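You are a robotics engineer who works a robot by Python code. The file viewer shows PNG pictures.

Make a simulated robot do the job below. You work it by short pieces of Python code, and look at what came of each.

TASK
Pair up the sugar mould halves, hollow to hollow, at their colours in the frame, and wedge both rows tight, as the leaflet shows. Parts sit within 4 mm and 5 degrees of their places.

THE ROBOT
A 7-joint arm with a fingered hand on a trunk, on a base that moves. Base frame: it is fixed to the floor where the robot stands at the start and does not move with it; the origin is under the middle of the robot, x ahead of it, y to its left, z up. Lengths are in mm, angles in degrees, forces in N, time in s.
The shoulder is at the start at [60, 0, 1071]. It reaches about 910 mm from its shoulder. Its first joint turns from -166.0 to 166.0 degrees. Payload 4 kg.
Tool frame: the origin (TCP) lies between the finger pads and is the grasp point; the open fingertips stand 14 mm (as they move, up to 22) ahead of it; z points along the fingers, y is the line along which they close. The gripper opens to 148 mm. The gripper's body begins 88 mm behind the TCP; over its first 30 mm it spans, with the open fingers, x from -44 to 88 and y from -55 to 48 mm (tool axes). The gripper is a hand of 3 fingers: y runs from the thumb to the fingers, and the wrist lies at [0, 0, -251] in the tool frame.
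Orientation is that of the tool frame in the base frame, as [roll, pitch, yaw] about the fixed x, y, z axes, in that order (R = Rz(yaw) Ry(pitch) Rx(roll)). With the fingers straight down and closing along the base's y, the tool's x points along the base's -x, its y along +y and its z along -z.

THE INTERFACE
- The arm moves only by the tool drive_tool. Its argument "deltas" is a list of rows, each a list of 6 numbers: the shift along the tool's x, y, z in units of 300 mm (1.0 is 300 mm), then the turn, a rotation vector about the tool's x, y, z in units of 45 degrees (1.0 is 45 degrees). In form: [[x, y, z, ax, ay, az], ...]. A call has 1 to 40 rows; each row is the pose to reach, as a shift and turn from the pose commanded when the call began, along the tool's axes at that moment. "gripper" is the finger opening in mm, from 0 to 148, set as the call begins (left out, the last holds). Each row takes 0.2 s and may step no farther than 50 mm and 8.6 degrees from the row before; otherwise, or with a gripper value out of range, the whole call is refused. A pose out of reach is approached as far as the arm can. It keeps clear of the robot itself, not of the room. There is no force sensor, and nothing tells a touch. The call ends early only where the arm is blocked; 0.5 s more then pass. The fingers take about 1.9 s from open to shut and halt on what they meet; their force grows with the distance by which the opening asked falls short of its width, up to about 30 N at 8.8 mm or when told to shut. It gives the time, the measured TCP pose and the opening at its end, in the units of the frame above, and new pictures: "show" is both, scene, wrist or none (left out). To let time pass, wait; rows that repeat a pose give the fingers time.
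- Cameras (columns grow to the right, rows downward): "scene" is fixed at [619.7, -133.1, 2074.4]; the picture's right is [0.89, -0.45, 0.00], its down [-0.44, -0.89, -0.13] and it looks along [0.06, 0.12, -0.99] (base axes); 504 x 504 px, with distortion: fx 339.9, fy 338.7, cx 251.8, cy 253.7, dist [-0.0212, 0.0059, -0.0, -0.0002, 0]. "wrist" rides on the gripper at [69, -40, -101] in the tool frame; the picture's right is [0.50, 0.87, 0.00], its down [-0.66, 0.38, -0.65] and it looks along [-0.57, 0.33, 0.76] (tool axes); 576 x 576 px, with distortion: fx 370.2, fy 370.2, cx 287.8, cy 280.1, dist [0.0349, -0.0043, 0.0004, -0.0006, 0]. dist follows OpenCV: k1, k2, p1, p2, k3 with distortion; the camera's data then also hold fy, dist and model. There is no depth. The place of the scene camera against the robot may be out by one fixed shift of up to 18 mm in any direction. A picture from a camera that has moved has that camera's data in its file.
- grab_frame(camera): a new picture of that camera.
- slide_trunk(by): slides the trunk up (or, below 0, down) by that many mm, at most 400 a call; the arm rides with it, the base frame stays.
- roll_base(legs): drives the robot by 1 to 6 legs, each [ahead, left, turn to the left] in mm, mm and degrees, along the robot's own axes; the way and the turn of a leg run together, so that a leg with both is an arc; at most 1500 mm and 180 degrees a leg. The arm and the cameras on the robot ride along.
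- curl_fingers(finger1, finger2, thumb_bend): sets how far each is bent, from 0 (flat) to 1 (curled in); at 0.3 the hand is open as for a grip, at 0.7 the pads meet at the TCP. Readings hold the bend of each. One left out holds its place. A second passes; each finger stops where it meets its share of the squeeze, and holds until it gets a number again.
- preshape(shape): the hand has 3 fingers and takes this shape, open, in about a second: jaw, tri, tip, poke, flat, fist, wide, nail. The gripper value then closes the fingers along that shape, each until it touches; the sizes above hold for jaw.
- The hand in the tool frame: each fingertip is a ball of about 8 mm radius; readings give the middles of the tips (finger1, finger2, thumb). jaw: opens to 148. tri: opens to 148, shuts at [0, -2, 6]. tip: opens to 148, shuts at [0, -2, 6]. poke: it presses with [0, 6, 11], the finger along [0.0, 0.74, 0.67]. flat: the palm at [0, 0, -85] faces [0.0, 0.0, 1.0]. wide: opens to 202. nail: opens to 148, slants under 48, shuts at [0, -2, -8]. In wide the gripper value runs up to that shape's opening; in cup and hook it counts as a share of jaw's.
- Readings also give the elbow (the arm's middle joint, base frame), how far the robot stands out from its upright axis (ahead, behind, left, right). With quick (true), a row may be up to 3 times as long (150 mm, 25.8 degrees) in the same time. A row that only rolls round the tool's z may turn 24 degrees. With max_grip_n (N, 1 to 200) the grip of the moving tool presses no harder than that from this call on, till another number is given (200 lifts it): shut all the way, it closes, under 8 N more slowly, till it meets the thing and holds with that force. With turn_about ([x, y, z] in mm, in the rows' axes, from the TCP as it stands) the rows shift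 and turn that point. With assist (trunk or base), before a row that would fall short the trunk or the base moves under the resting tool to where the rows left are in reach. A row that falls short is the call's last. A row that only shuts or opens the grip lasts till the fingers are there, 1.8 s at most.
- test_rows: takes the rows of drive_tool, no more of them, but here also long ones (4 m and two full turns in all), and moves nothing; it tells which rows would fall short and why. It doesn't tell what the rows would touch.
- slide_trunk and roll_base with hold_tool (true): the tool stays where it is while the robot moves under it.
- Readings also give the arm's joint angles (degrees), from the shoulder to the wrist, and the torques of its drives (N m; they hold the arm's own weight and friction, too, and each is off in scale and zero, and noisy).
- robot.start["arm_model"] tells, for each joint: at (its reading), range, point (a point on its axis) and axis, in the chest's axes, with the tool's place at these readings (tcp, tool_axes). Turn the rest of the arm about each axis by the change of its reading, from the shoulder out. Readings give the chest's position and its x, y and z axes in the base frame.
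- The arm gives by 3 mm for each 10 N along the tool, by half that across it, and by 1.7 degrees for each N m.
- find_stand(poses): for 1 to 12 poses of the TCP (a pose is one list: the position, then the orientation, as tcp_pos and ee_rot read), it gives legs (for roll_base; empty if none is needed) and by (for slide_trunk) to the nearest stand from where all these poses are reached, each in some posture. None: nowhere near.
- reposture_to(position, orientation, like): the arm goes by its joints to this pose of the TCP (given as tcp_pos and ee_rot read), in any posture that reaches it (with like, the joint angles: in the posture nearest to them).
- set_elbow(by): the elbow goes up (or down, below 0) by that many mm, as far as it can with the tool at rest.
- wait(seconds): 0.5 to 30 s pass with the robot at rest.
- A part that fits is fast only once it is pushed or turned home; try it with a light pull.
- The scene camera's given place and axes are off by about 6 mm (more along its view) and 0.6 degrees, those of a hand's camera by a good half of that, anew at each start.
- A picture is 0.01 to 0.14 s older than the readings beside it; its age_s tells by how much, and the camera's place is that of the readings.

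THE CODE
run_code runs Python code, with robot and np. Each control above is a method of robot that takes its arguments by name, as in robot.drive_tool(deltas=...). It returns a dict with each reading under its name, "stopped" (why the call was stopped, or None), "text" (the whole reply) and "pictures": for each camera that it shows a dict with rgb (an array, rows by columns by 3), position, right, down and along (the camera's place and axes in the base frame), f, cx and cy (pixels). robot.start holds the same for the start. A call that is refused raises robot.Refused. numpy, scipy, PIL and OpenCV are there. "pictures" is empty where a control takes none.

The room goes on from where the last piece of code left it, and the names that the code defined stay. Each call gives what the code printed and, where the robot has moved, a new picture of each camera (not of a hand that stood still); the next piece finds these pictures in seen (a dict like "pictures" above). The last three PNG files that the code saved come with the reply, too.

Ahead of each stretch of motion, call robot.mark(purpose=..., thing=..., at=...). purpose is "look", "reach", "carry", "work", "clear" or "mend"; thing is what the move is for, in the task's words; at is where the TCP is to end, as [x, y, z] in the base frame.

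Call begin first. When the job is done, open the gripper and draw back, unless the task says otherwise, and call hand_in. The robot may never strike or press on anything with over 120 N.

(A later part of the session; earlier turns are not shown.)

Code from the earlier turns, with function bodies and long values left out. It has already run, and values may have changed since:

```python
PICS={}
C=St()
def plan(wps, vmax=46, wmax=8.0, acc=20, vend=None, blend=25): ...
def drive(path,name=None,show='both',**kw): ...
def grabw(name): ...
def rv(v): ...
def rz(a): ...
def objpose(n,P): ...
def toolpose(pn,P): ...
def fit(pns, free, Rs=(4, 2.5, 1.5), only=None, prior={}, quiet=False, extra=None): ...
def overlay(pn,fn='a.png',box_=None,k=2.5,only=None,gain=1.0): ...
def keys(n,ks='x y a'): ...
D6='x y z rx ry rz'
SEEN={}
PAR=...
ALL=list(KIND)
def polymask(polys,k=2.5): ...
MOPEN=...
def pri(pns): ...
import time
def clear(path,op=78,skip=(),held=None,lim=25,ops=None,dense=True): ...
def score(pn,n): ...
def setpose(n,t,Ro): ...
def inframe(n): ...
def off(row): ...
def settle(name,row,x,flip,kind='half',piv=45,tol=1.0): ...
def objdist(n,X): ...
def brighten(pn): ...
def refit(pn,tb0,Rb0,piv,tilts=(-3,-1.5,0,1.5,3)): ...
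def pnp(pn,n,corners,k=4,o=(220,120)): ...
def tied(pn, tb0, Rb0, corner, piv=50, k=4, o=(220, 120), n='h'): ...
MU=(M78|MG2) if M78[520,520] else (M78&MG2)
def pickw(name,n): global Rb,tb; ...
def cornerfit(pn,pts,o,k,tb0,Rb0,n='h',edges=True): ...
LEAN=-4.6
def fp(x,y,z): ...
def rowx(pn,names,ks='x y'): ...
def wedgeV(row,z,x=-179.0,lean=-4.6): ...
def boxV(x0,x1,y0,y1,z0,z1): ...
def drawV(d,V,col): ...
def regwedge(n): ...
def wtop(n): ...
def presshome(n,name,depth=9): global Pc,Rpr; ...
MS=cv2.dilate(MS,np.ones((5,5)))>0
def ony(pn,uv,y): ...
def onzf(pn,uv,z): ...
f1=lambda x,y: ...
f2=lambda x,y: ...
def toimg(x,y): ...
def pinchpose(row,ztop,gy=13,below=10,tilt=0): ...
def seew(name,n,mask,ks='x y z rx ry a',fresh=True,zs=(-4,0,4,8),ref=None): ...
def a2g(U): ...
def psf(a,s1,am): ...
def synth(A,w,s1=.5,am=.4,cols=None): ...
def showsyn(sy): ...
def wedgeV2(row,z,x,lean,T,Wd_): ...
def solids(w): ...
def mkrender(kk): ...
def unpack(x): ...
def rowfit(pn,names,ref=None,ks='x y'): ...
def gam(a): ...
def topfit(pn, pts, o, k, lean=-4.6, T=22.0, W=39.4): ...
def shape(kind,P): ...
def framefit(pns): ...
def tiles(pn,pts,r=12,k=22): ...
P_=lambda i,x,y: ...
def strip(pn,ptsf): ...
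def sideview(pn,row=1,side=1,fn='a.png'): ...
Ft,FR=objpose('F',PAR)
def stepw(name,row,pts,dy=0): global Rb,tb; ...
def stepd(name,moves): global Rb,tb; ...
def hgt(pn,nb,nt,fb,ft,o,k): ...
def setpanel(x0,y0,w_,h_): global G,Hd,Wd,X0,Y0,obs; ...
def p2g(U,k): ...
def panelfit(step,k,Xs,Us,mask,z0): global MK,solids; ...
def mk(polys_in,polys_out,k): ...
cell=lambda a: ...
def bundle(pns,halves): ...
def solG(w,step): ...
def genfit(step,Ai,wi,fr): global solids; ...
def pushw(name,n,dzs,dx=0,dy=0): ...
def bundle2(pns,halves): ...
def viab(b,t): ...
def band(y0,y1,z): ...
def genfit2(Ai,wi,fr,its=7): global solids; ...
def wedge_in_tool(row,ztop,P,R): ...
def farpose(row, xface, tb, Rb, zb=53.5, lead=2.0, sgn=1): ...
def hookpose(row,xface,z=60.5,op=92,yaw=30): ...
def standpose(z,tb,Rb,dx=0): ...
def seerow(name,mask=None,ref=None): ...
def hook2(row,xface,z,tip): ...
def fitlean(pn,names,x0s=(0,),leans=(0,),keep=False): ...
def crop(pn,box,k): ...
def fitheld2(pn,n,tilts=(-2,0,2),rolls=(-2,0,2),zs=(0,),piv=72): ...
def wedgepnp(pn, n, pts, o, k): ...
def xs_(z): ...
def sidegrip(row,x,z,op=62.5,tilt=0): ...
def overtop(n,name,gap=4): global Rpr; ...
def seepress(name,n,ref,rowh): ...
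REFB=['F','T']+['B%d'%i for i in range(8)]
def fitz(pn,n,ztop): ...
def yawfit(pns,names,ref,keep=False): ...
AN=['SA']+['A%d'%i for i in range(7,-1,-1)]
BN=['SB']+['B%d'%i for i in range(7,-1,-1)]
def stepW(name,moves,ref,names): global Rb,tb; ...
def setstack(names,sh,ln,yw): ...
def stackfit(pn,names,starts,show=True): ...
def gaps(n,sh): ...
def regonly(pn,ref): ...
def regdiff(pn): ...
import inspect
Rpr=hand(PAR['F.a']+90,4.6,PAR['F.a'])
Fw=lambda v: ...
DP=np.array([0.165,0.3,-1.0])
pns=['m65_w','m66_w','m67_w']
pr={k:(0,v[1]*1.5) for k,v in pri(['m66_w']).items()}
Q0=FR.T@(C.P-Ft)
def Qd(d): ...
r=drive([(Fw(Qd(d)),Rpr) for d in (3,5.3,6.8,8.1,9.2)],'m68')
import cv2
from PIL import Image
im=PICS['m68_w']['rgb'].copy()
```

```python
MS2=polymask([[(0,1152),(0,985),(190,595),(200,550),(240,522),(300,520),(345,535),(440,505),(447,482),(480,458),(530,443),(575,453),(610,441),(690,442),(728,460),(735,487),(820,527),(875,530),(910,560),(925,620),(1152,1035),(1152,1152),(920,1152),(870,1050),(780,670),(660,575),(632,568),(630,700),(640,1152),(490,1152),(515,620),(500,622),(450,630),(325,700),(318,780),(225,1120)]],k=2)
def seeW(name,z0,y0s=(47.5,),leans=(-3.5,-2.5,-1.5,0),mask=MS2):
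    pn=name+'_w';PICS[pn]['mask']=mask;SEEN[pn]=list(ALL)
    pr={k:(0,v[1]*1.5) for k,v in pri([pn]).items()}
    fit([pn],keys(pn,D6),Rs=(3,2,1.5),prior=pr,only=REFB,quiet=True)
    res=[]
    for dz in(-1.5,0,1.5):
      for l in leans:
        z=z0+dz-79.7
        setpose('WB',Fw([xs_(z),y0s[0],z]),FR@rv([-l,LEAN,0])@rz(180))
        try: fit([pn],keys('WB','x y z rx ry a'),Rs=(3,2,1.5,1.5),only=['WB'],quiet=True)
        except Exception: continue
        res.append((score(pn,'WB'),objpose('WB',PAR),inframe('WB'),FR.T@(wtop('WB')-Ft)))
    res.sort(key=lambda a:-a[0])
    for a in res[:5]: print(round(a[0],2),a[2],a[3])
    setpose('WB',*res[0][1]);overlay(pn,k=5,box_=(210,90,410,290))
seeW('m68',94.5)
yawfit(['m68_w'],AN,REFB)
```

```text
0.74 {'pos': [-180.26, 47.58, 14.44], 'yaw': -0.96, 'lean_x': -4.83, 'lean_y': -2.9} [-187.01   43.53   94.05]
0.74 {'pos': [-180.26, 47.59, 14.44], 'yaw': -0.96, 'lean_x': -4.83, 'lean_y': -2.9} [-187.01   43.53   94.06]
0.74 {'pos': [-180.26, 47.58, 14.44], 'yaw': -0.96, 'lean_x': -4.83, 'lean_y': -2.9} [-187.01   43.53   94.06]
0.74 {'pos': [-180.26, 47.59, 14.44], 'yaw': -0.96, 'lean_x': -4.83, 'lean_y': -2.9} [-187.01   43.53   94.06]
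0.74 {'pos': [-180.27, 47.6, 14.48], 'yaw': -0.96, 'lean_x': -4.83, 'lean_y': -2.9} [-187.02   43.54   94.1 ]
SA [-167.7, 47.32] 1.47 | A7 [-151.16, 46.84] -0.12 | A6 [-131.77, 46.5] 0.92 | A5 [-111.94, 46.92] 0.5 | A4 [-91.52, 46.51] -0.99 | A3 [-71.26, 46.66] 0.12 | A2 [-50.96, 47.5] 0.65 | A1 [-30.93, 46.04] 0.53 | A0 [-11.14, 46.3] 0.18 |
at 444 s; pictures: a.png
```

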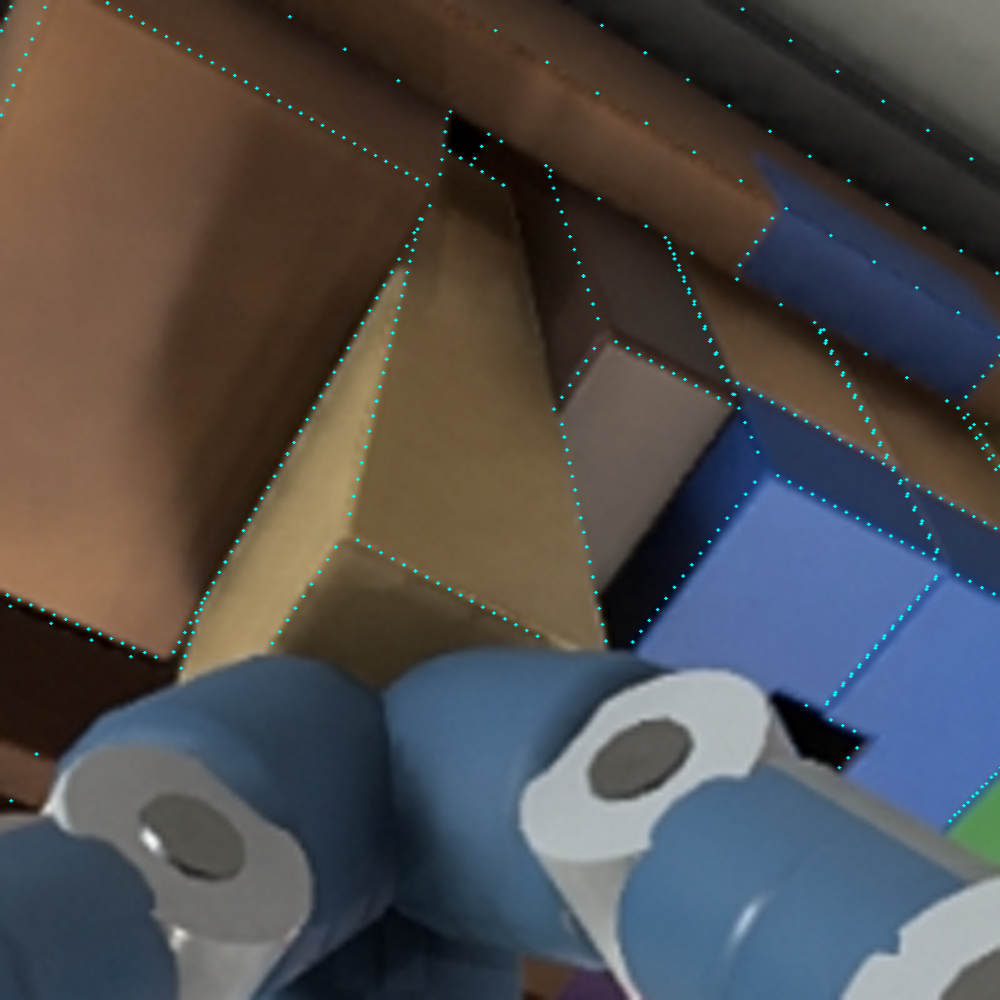

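```python
Q1=FR.T@(C.P-Ft);D2=np.array([0.165,0.5,-1.0])
r=drive([(Fw(Q1+d*D2),Rpr) for d in (0.9,1.8,2.7)],'m69');print(r['fingertips'],r['joint torques']);time.sleep(0.5)
grabw('m69')
for k in D6.split(): PAR['m69_w.'+k]=PAR['m68_w.'+k]
seeW('m69',91.8)
T_,R_=toolpose('m69_w',PAR);print('tcp',FR.T@(T_-Ft),'err',FR.T@(T_-C.P))
yawfit(['m69_w'],AN,REFB)
```

```text
t 445.2 tcp [755.4, 174.1, 953.6] err [0.05 1.28 1.06] [-0.08, -0.29, -0.32] open 0.0 q [-30.0, 34.5, -8.9, 100.3, 3.7, 41.5, 30.5] chest [222.2, 41.0, 1145.6]
[[5.1, 3.3, 7.3], [-5.6, 3.7, 5.8], [-0.1, -4.9, 6.0]] [-0.26, -15.54, -0.26, -5.47, 0.03, 0.0, 0.0]
0.72 {'pos': [-180.01, 47.48, 13.02], 'yaw': -1.03, 'lean_x': -4.9, 'lean_y': -2.08} [-186.85   44.58   92.67]
0.72 {'pos': [-180.01, 47.48, 13.02], 'yaw': -1.03, 'lean_x': -4.9, 'lean_y': -2.08} [-186.85   44.58   92.67]
0.72 {'pos': [-180.01, 47.48, 13.01], 'yaw': -1.03, 'lean_x': -4.9, 'lean_y': -2.08} [-186.85   44.58   92.67]
0.72 {'pos': [-180.01, 47.48, 13.02], 'yaw': -1.03, 'lean_x': -4.9, 'lean_y': -2.08} [-186.85   44.58   92.67]
0.72 {'pos': [-180.01, 47.48, 13.02], 'yaw': -1.03, 'lean_x': -4.9, 'lean_y': -2.08} [-186.85   44.58   92.67]
tcp [-188.     49.58  107.57] err [-0.22  0.72 -0.43]
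SA [-167.58, 47.34] 1.05 | A7 [-150.72, 46.87] 0.2 | A6 [-131.43, 46.51] 1.18 | A5 [-111.48, 46.95] 0.75 | A4 [-90.97, 46.44] 0.26 | A3 [-71.0, 46.69] 0.15 | A2 [-50.7, 47.5] 0.62 | A1 [-30.68, 46.03] 0.53 | A0 [-10.9, 46.27] 0.12 |
at 445 s; pictures: scene, wrist, a.png
```

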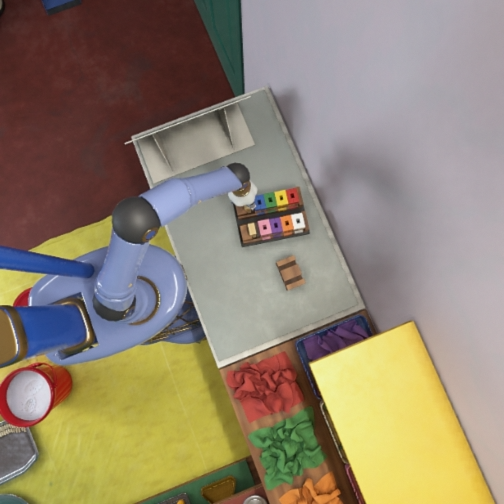

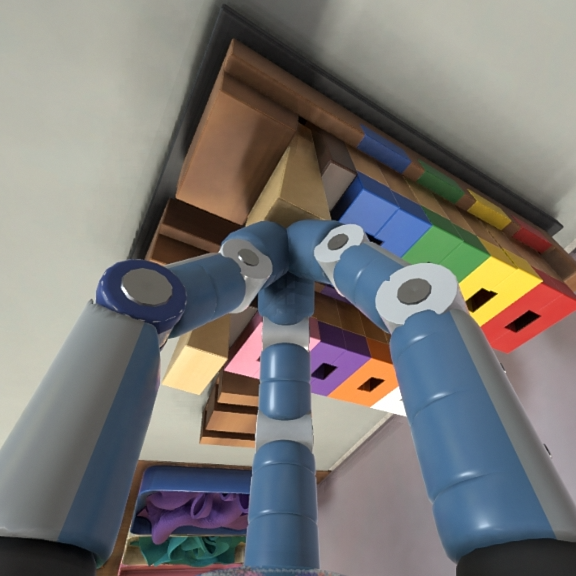

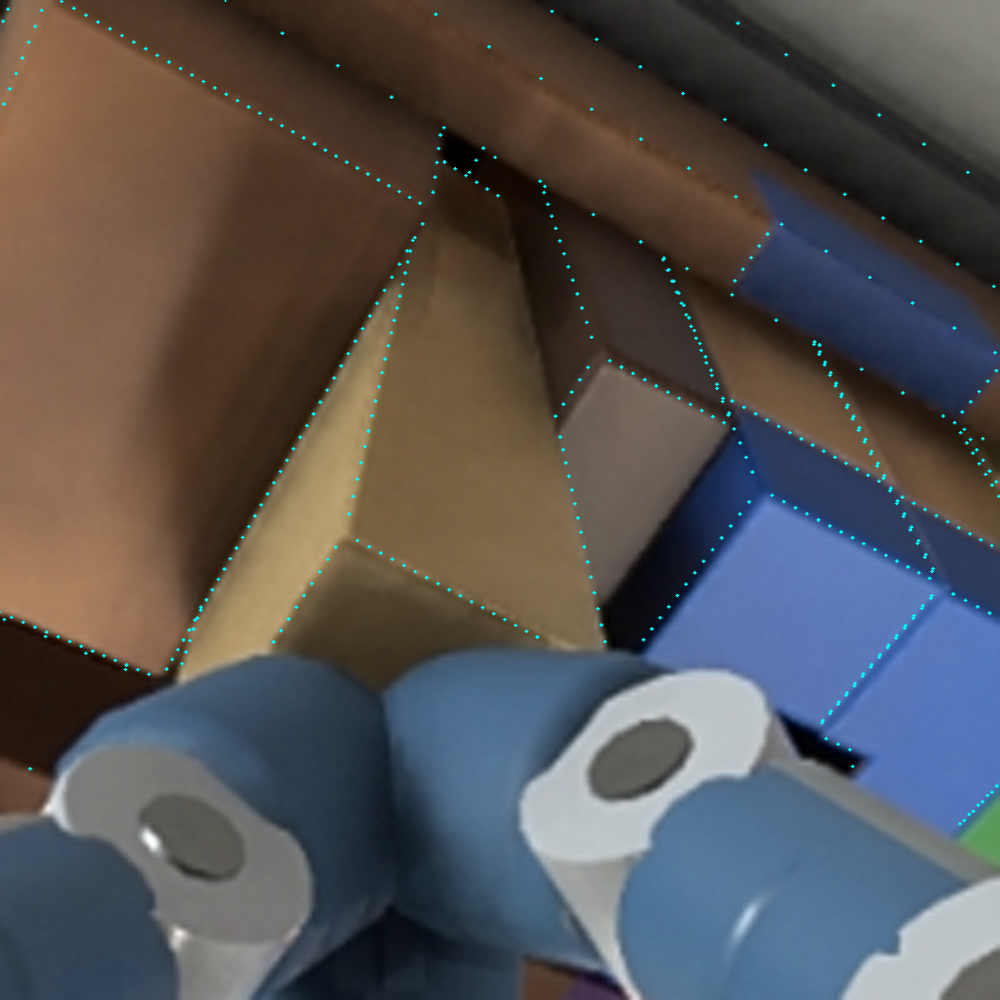

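```python
Q1=FR.T@(C.P-Ft);D2=np.array([0.165,0.6,-1.0])
r=drive([(Fw(Q1+d*D2),Rpr) for d in (0.6,1.2)],'m70');print(r['fingertips'],r['joint torques']);time.sleep(0.5)
grabw('m70')
for k in D6.split(): PAR['m70_w.'+k]=PAR['m69_w.'+k]
seeW('m70',91.3)
T_,R_=toolpose('m70_w',PAR);print('tcp',FR.T@(T_-Ft),'err',FR.T@(T_-C.P))
yawfit(['m70_w'],AN,REFB)
```

```text
t 445.9 tcp [755.4, 174.4, 951.2] err [-0.33  0.94 -0.14] [0.01, -0.32, -0.32] open 0.0 q [-30.0, 34.7, -8.9, 100.3, 3.7, 41.3, 30.5] chest [222.2, 41.0, 1145.6]
[[4.2, 3.9, 5.3], [-5.6, 3.7, 5.8], [-0.1, -4.9, 6.0]] [-0.17, -15.48, -0.26, -5.57, 0.03, 0.09, 0.02]
0.72 {'pos': [-179.79, 47.56, 11.65], 'yaw': -0.93, 'lean_x': -4.85, 'lean_y': -2.04} [-186.56   44.71   91.32]
0.72 {'pos': [-179.79, 47.56, 11.65], 'yaw': -0.93, 'lean_x': -4.85, 'lean_y': -2.04} [-186.56   44.71   91.31]
0.72 {'pos': [-179.79, 47.56, 11.65], 'yaw': -0.93, 'lean_x': -4.85, 'lean_y': -2.04} [-186.56   44.71   91.32]
0.72 {'pos': [-179.8, 47.55, 11.65], 'yaw': -0.94, 'lean_x': -4.85, 'lean_y': -2.04} [-186.56   44.71   91.31]
0.72 {'pos': [-179.82, 47.58, 11.76], 'yaw': -0.93, 'lean_x': -4.86, 'lean_y': -2.02} [-186.6    44.76   91.42]
tcp [-187.91   49.89  106.37] err [-0.33  0.31 -0.43]
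SA [-167.33, 47.32] 1.23 | A7 [-150.54, 46.85] 0.15 | A6 [-131.59, 46.43] 0.11 | A5 [-111.53, 46.93] 0.48 | A4 [-90.72, 46.4] 0.48 | A3 [-70.83, 46.66] 0.17 | A2 [-50.56, 47.49] 0.56 | A1 [-30.5, 46.0] 0.54 | A0 [-10.75, 46.29] 0.14 |
at 446 s; pictures: scene, wrist, a.png
```

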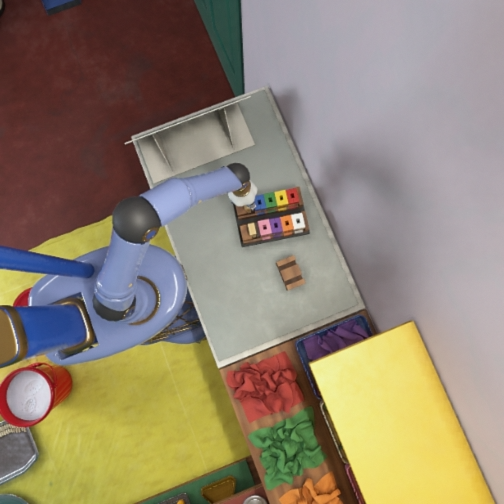

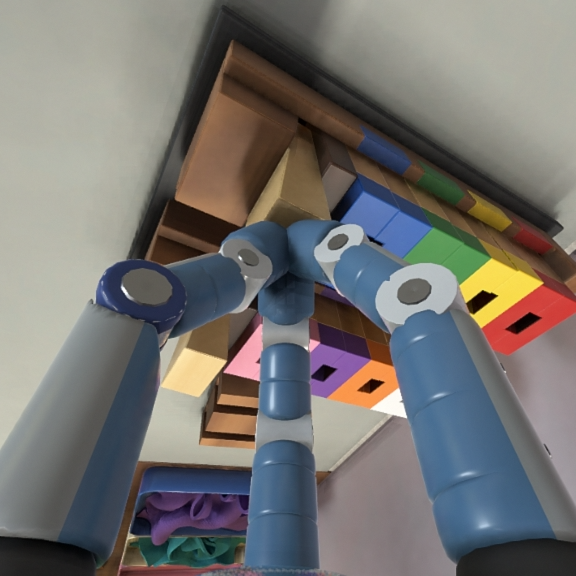

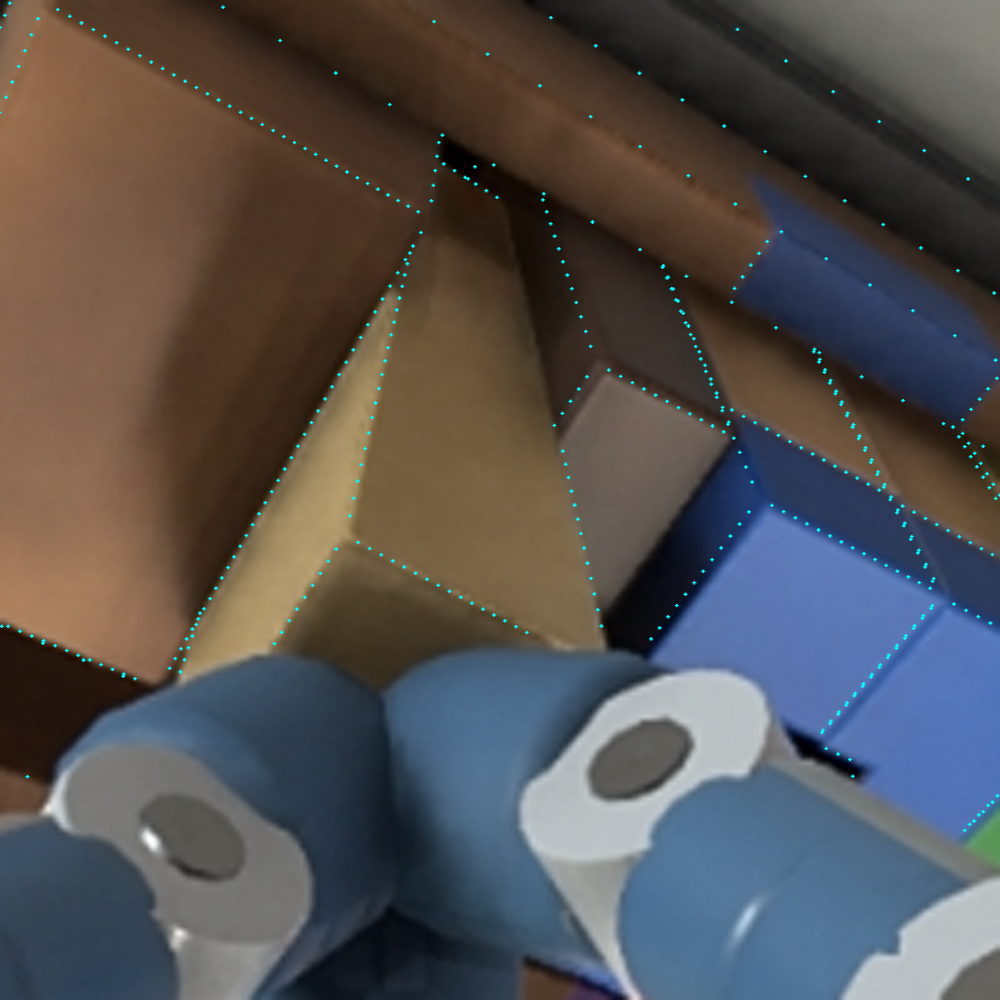

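```python
Q1=FR.T@(C.P-Ft);D3=np.array([-0.08,0.05,1.0])
Pend=Fw([-235,25,200])
pa=[(Fw(Q1+d*D3),Rpr) for d in (4,14,30)]
print(clear([(pa[-1][0],Rpr),(Pend,Rpr)],op=148,skip=('WB',)))
robot.mark(purpose='clear',thing='wedge',at=Pend.round().tolist())
r=drive(pa,'m71');assert not r['stopped']
pb=plan([(Pend,Rpr)],vmax=30,acc=14)
print(clear(pb,op=148))
r=drive(pb,'m72',gripper=148);print(r['fingertips'])
```

```text
{}
t 447.0 tcp [752.9, 177.1, 980.7] err [-0.92  1.55 -0.64] [0.01, -0.32, -0.32] open 0.0 q [-30.8, 31.3, -9.3, 99.9, 3.1, 45.0, 31.3] chest [222.2, 41.0, 1145.6]
{}
t 448.3 tcp [704.7, 164.6, 1044.8] err [1.25 2.09 0.26] [-0.01, -0.41, -0.32] open 147.9 q [-32.7, 18.3, -10.3, 107.6, 0.8, 50.1, 32.8] chest [222.3, 41.1, 1145.6]
[[70.4, 40.5, 6.3], [-70.7, 41.3, 5.9], [0.3, -82.8, 6.2]]
at 448 s; pictures: scene, wrist
```

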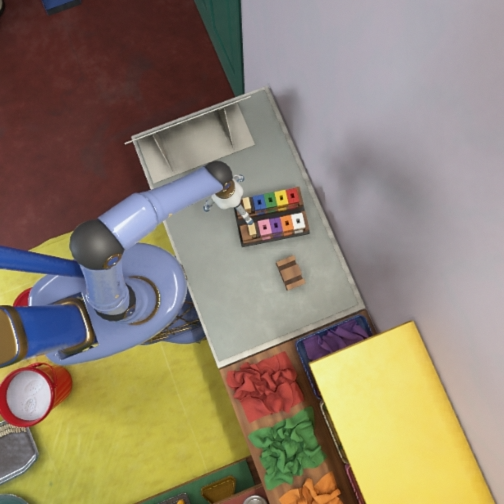

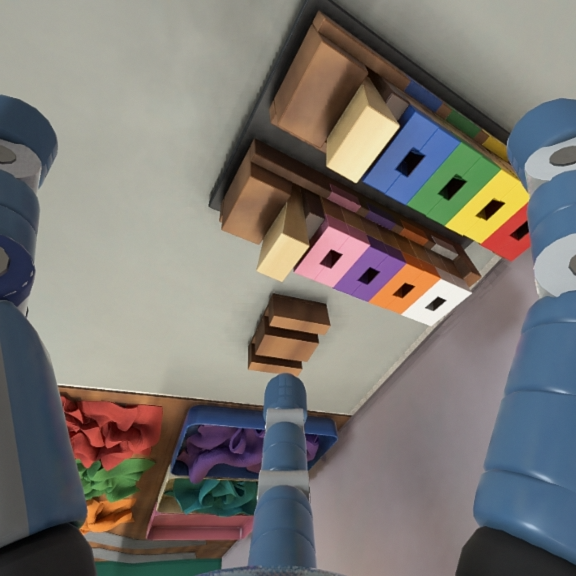

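```python
pns=['m71_w','m72_w']
for pn,m in zip(pns,(MS2,MOPEN)):
    PICS[pn]['mask']=m;SEEN[pn]=list(ALL)
    for k in D6.split(): PAR[pn+'.'+k]=0.
    pr={k:(0,v[1]*1.5) for k,v in pri([pn]).items()}
    fit([pn],keys(pn,D6),Rs=(8,4,2,1.5),prior=pr,only=REFB)
for n in('WB','WA'):
    for pp in (['m71_w'],['m72_w'],pns):
        fit(pp,keys(n,'x y z rx ry a'),Rs=(3,2,1.5,1.5),only=[n],quiet=True);print(n,pp,inframe(n),FR.T@(wtop(n)-Ft))
yawfit(pns,AN,REFB);yawfit(pns,BN,REFB)
overlay('m72_w',k=4,box_=(200,0,540,340))
Image.fromarray(cv2.resize(PICS['m72_w']['rgb'][0:340,200:540],None,fx=4,fy=4,interpolation=cv2.INTER_CUBIC)).save('b.png')
```

```text
m71_w 918 med 0.22 | 
m72_w 1408 med 0.17 | 
WB ['m71_w'] {'pos': [-179.86, 47.27, 10.23], 'yaw': -0.93, 'lean_x': -4.49, 'lean_y': -1.8} [-186.13   44.76   89.94]
WB ['m72_w'] {'pos': [-179.81, 48.35, 12.23], 'yaw': 0.33, 'lean_x': -4.79, 'lean_y': -2.22} [-186.49   45.26   91.89]
WB ['m71_w', 'm72_w'] {'pos': [-179.98, 47.73, 11.94], 'yaw': -0.08, 'lean_x': -4.61, 'lean_y': -1.72} [-186.41   45.33   91.65]
WA ['m71_w'] {'pos': [-180.87, -48.45, 11.13], 'yaw': -0.4, 'lean_x': -4.07, 'lean_y': -0.61} [-186.55  -49.29   90.92]
WA ['m72_w'] {'pos': [-179.94, -46.81, 11.33], 'yaw': -0.38, 'lean_x': -4.62, 'lean_y': -1.47} [-186.38  -48.87   91.04]
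WA ['m71_w', 'm72_w'] {'pos': [-180.33, -46.31, 12.17], 'yaw': -0.18, 'lean_x': -4.67, 'lean_y': -1.42} [-186.86  -48.3    91.87]
SA [-168.43, 47.53] -1.85 | A7 [-150.72, 46.88] -0.01 | A6 [-131.45, 46.45] 0.39 | A5 [-111.5, 46.93] 0.43 | A4 [-90.77, 46.42] 0.18 | A3 [-70.76, 46.69] 0.22 | A2 [-50.59, 47.54] 0.46 | A1 [-30.55, 46.09] 0.42 | A0 [-10.81, 46.28] 0.32 | 
SB [-167.76, -47.07] 0.49 | B7 [-151.01, -46.29] 0.83 | B6 [-130.76, -46.26] 0.24 | B5 [-110.76, -47.38] -0.05 | B4 [-90.7, -47.67] -0.14 | B3 [-70.75, -47.82] 0.07 | B2 [-50.78, -47.35] 0.16 | B1 [-30.74, -47.59] -0.1 | B0 [-10.44, -47.72] -0.59 |
at 448 s; pictures: a.png, b.png
```

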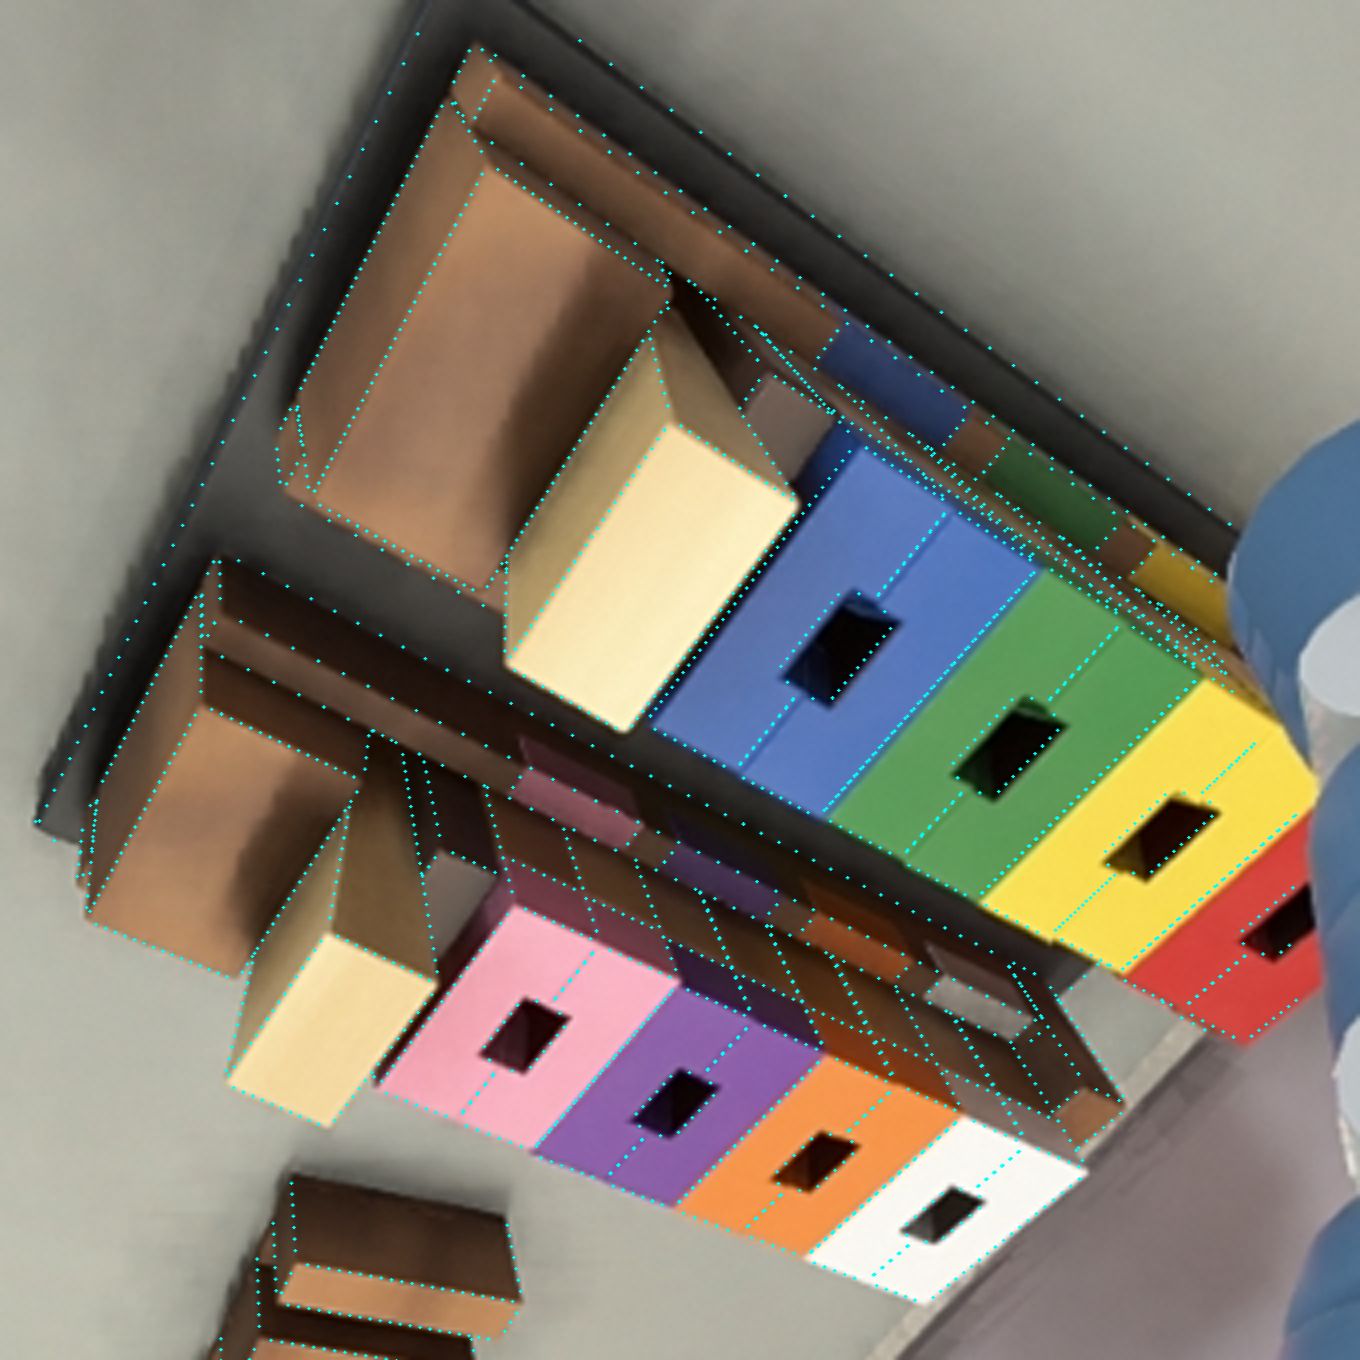

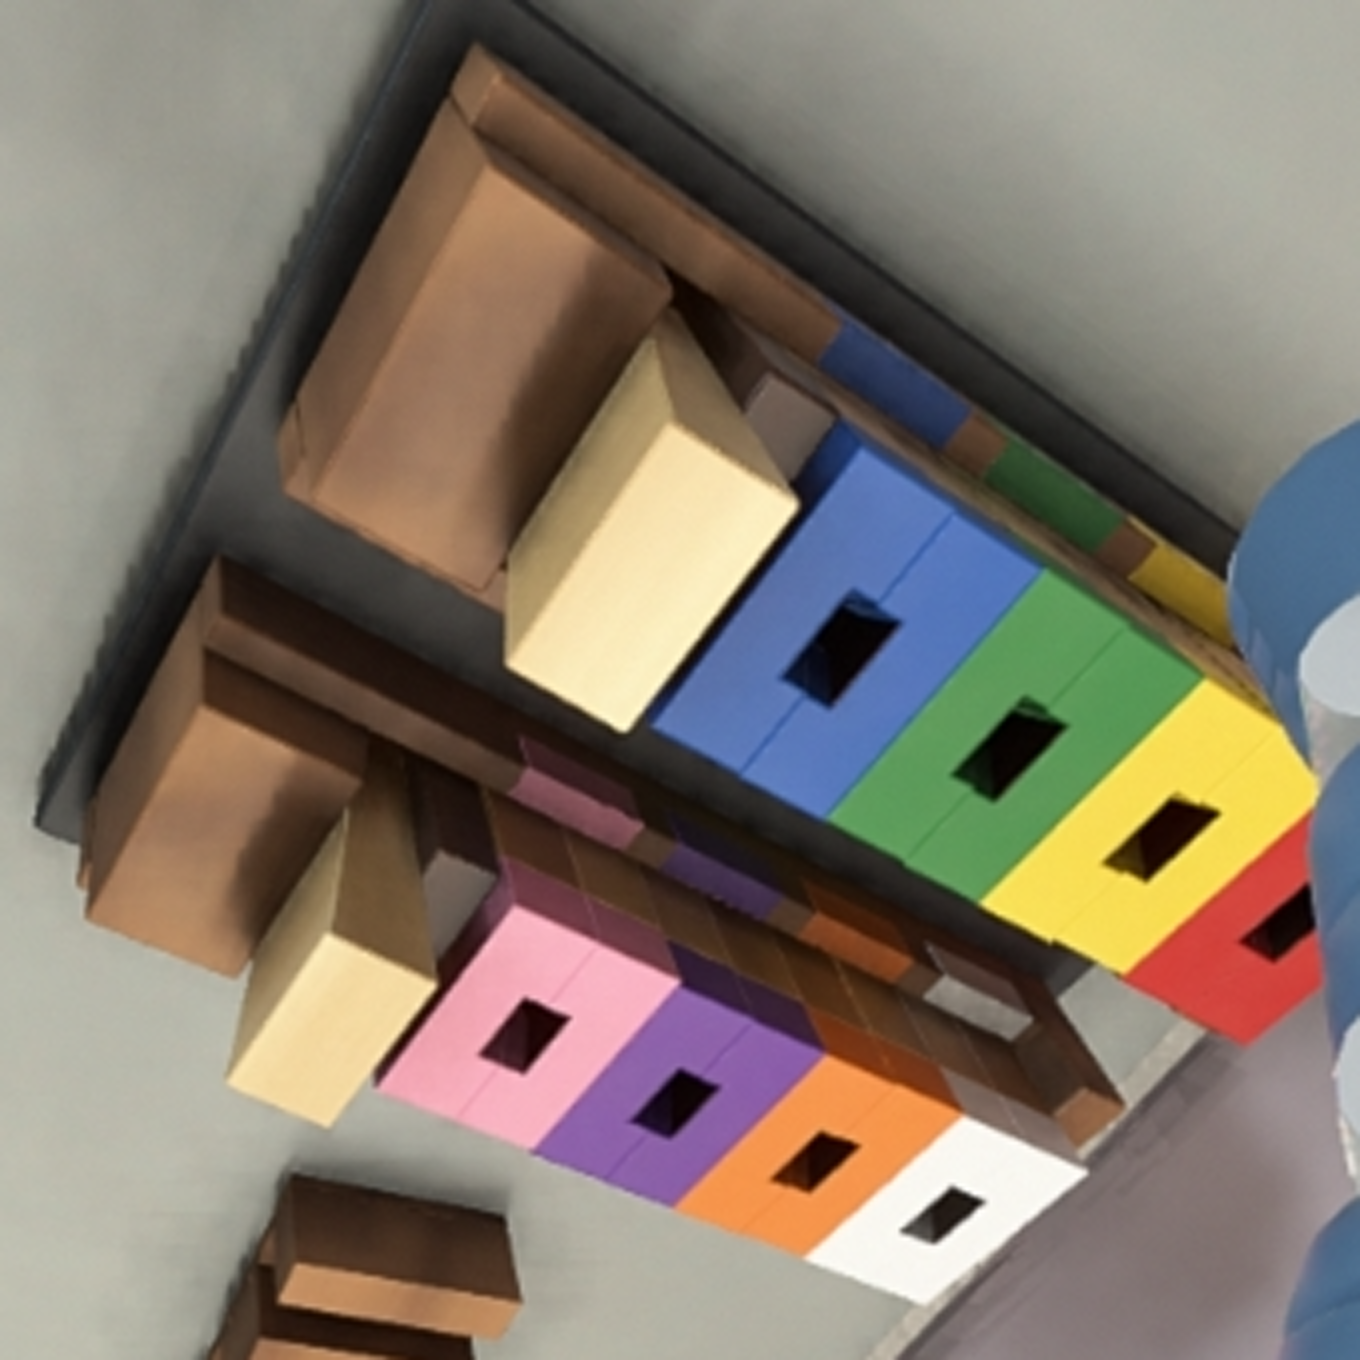

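```python
s0=robot.start['pictures']['scene']['rgb'];s1=robot.grab_frame(camera='scene')['pictures']['scene']['rgb']
Image.fromarray(cv2.resize(np.hstack([s0,s1]),None,fx=1.7,fy=1.7,interpolation=cv2.INTER_CUBIC)).save('b.png')
grabw('m73');pn='m73_w';PICS[pn]['mask']=MOPEN;SEEN[pn]=list(ALL)
for k in D6.split(): PAR[pn+'.'+k]=PAR['m72_w.'+k]
fit([pn],keys(pn,D6),Rs=(3,2,1.5),prior={k:(0,v[1]*1.5) for k,v in pri([pn]).items()},only=REFB,quiet=True)
for n in('WB','WA'):
    fit(['m71_w',pn],keys(n,'x y z rx ry a'),Rs=(3,2,1.5,1.5),only=[n],quiet=True);print(n,inframe(n),FR.T@(wtop(n)-Ft))
print(clear([(C.P,C.R)],op=148,lim=120))
```

```text
WB {'pos': [-180.0, 47.75, 12.09], 'yaw': -0.14, 'lean_x': -4.65, 'lean_y': -1.7} [-186.48   45.38   91.79]
WA {'pos': [-180.26, -46.33, 12.2], 'yaw': -0.16, 'lean_x': -4.74, 'lean_y': -1.4} [-186.88  -48.29   91.9 ]
{'WA': (96.5, 'f2', 0), 'WB': (100.6, 'f1', 0)}
at 448 s; pictures: b.png
```

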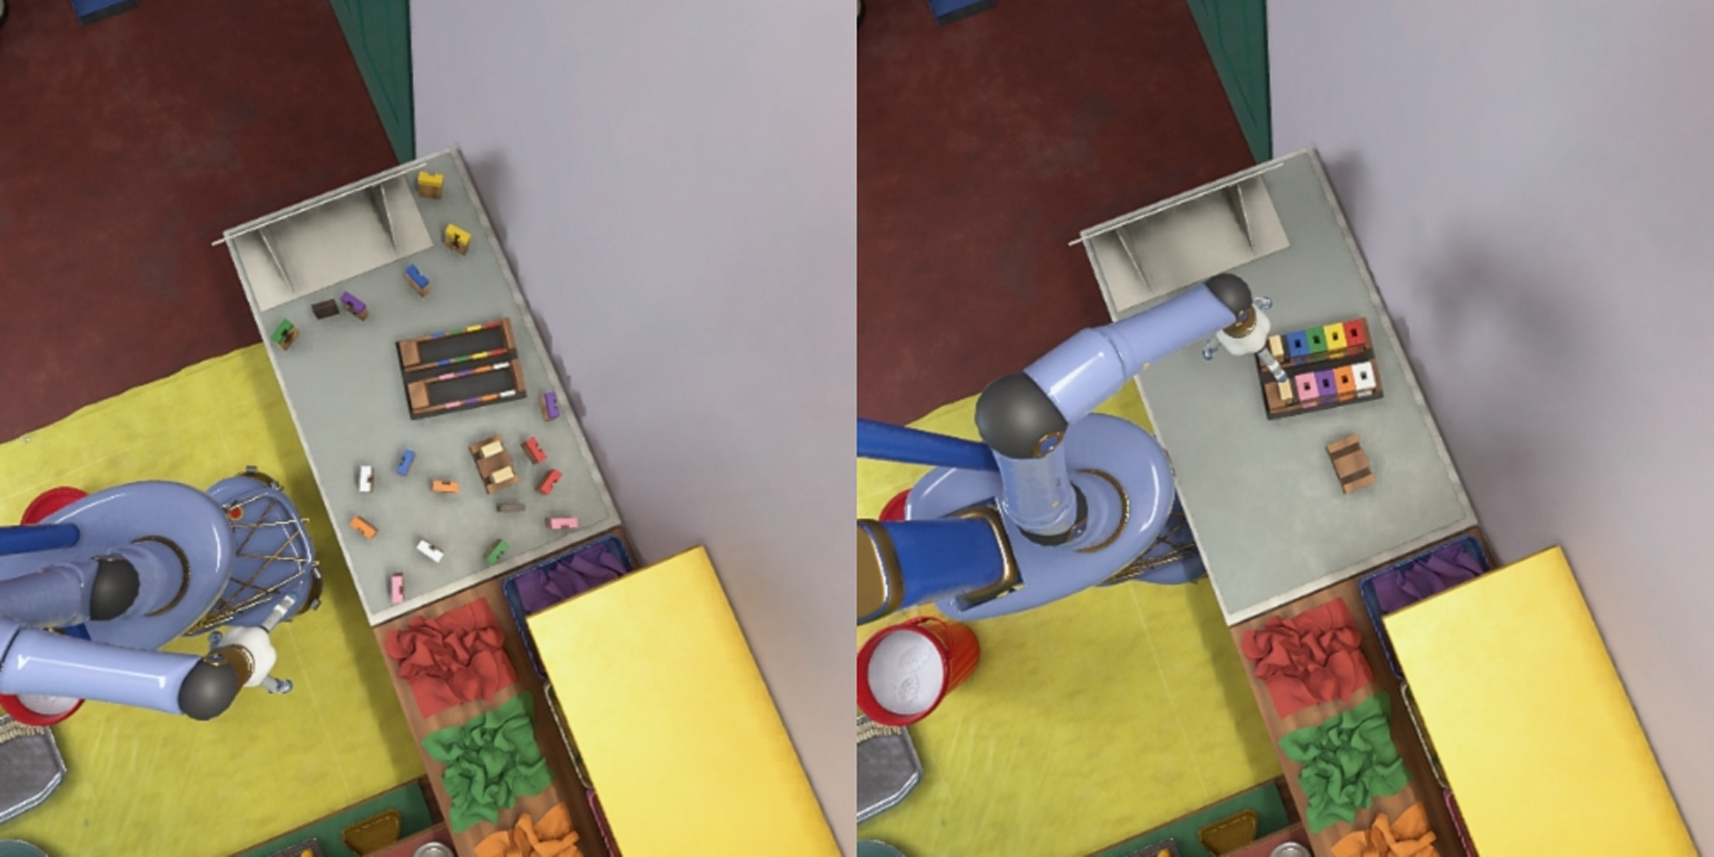

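Request:
hand_in()

```text
Handed in.
```

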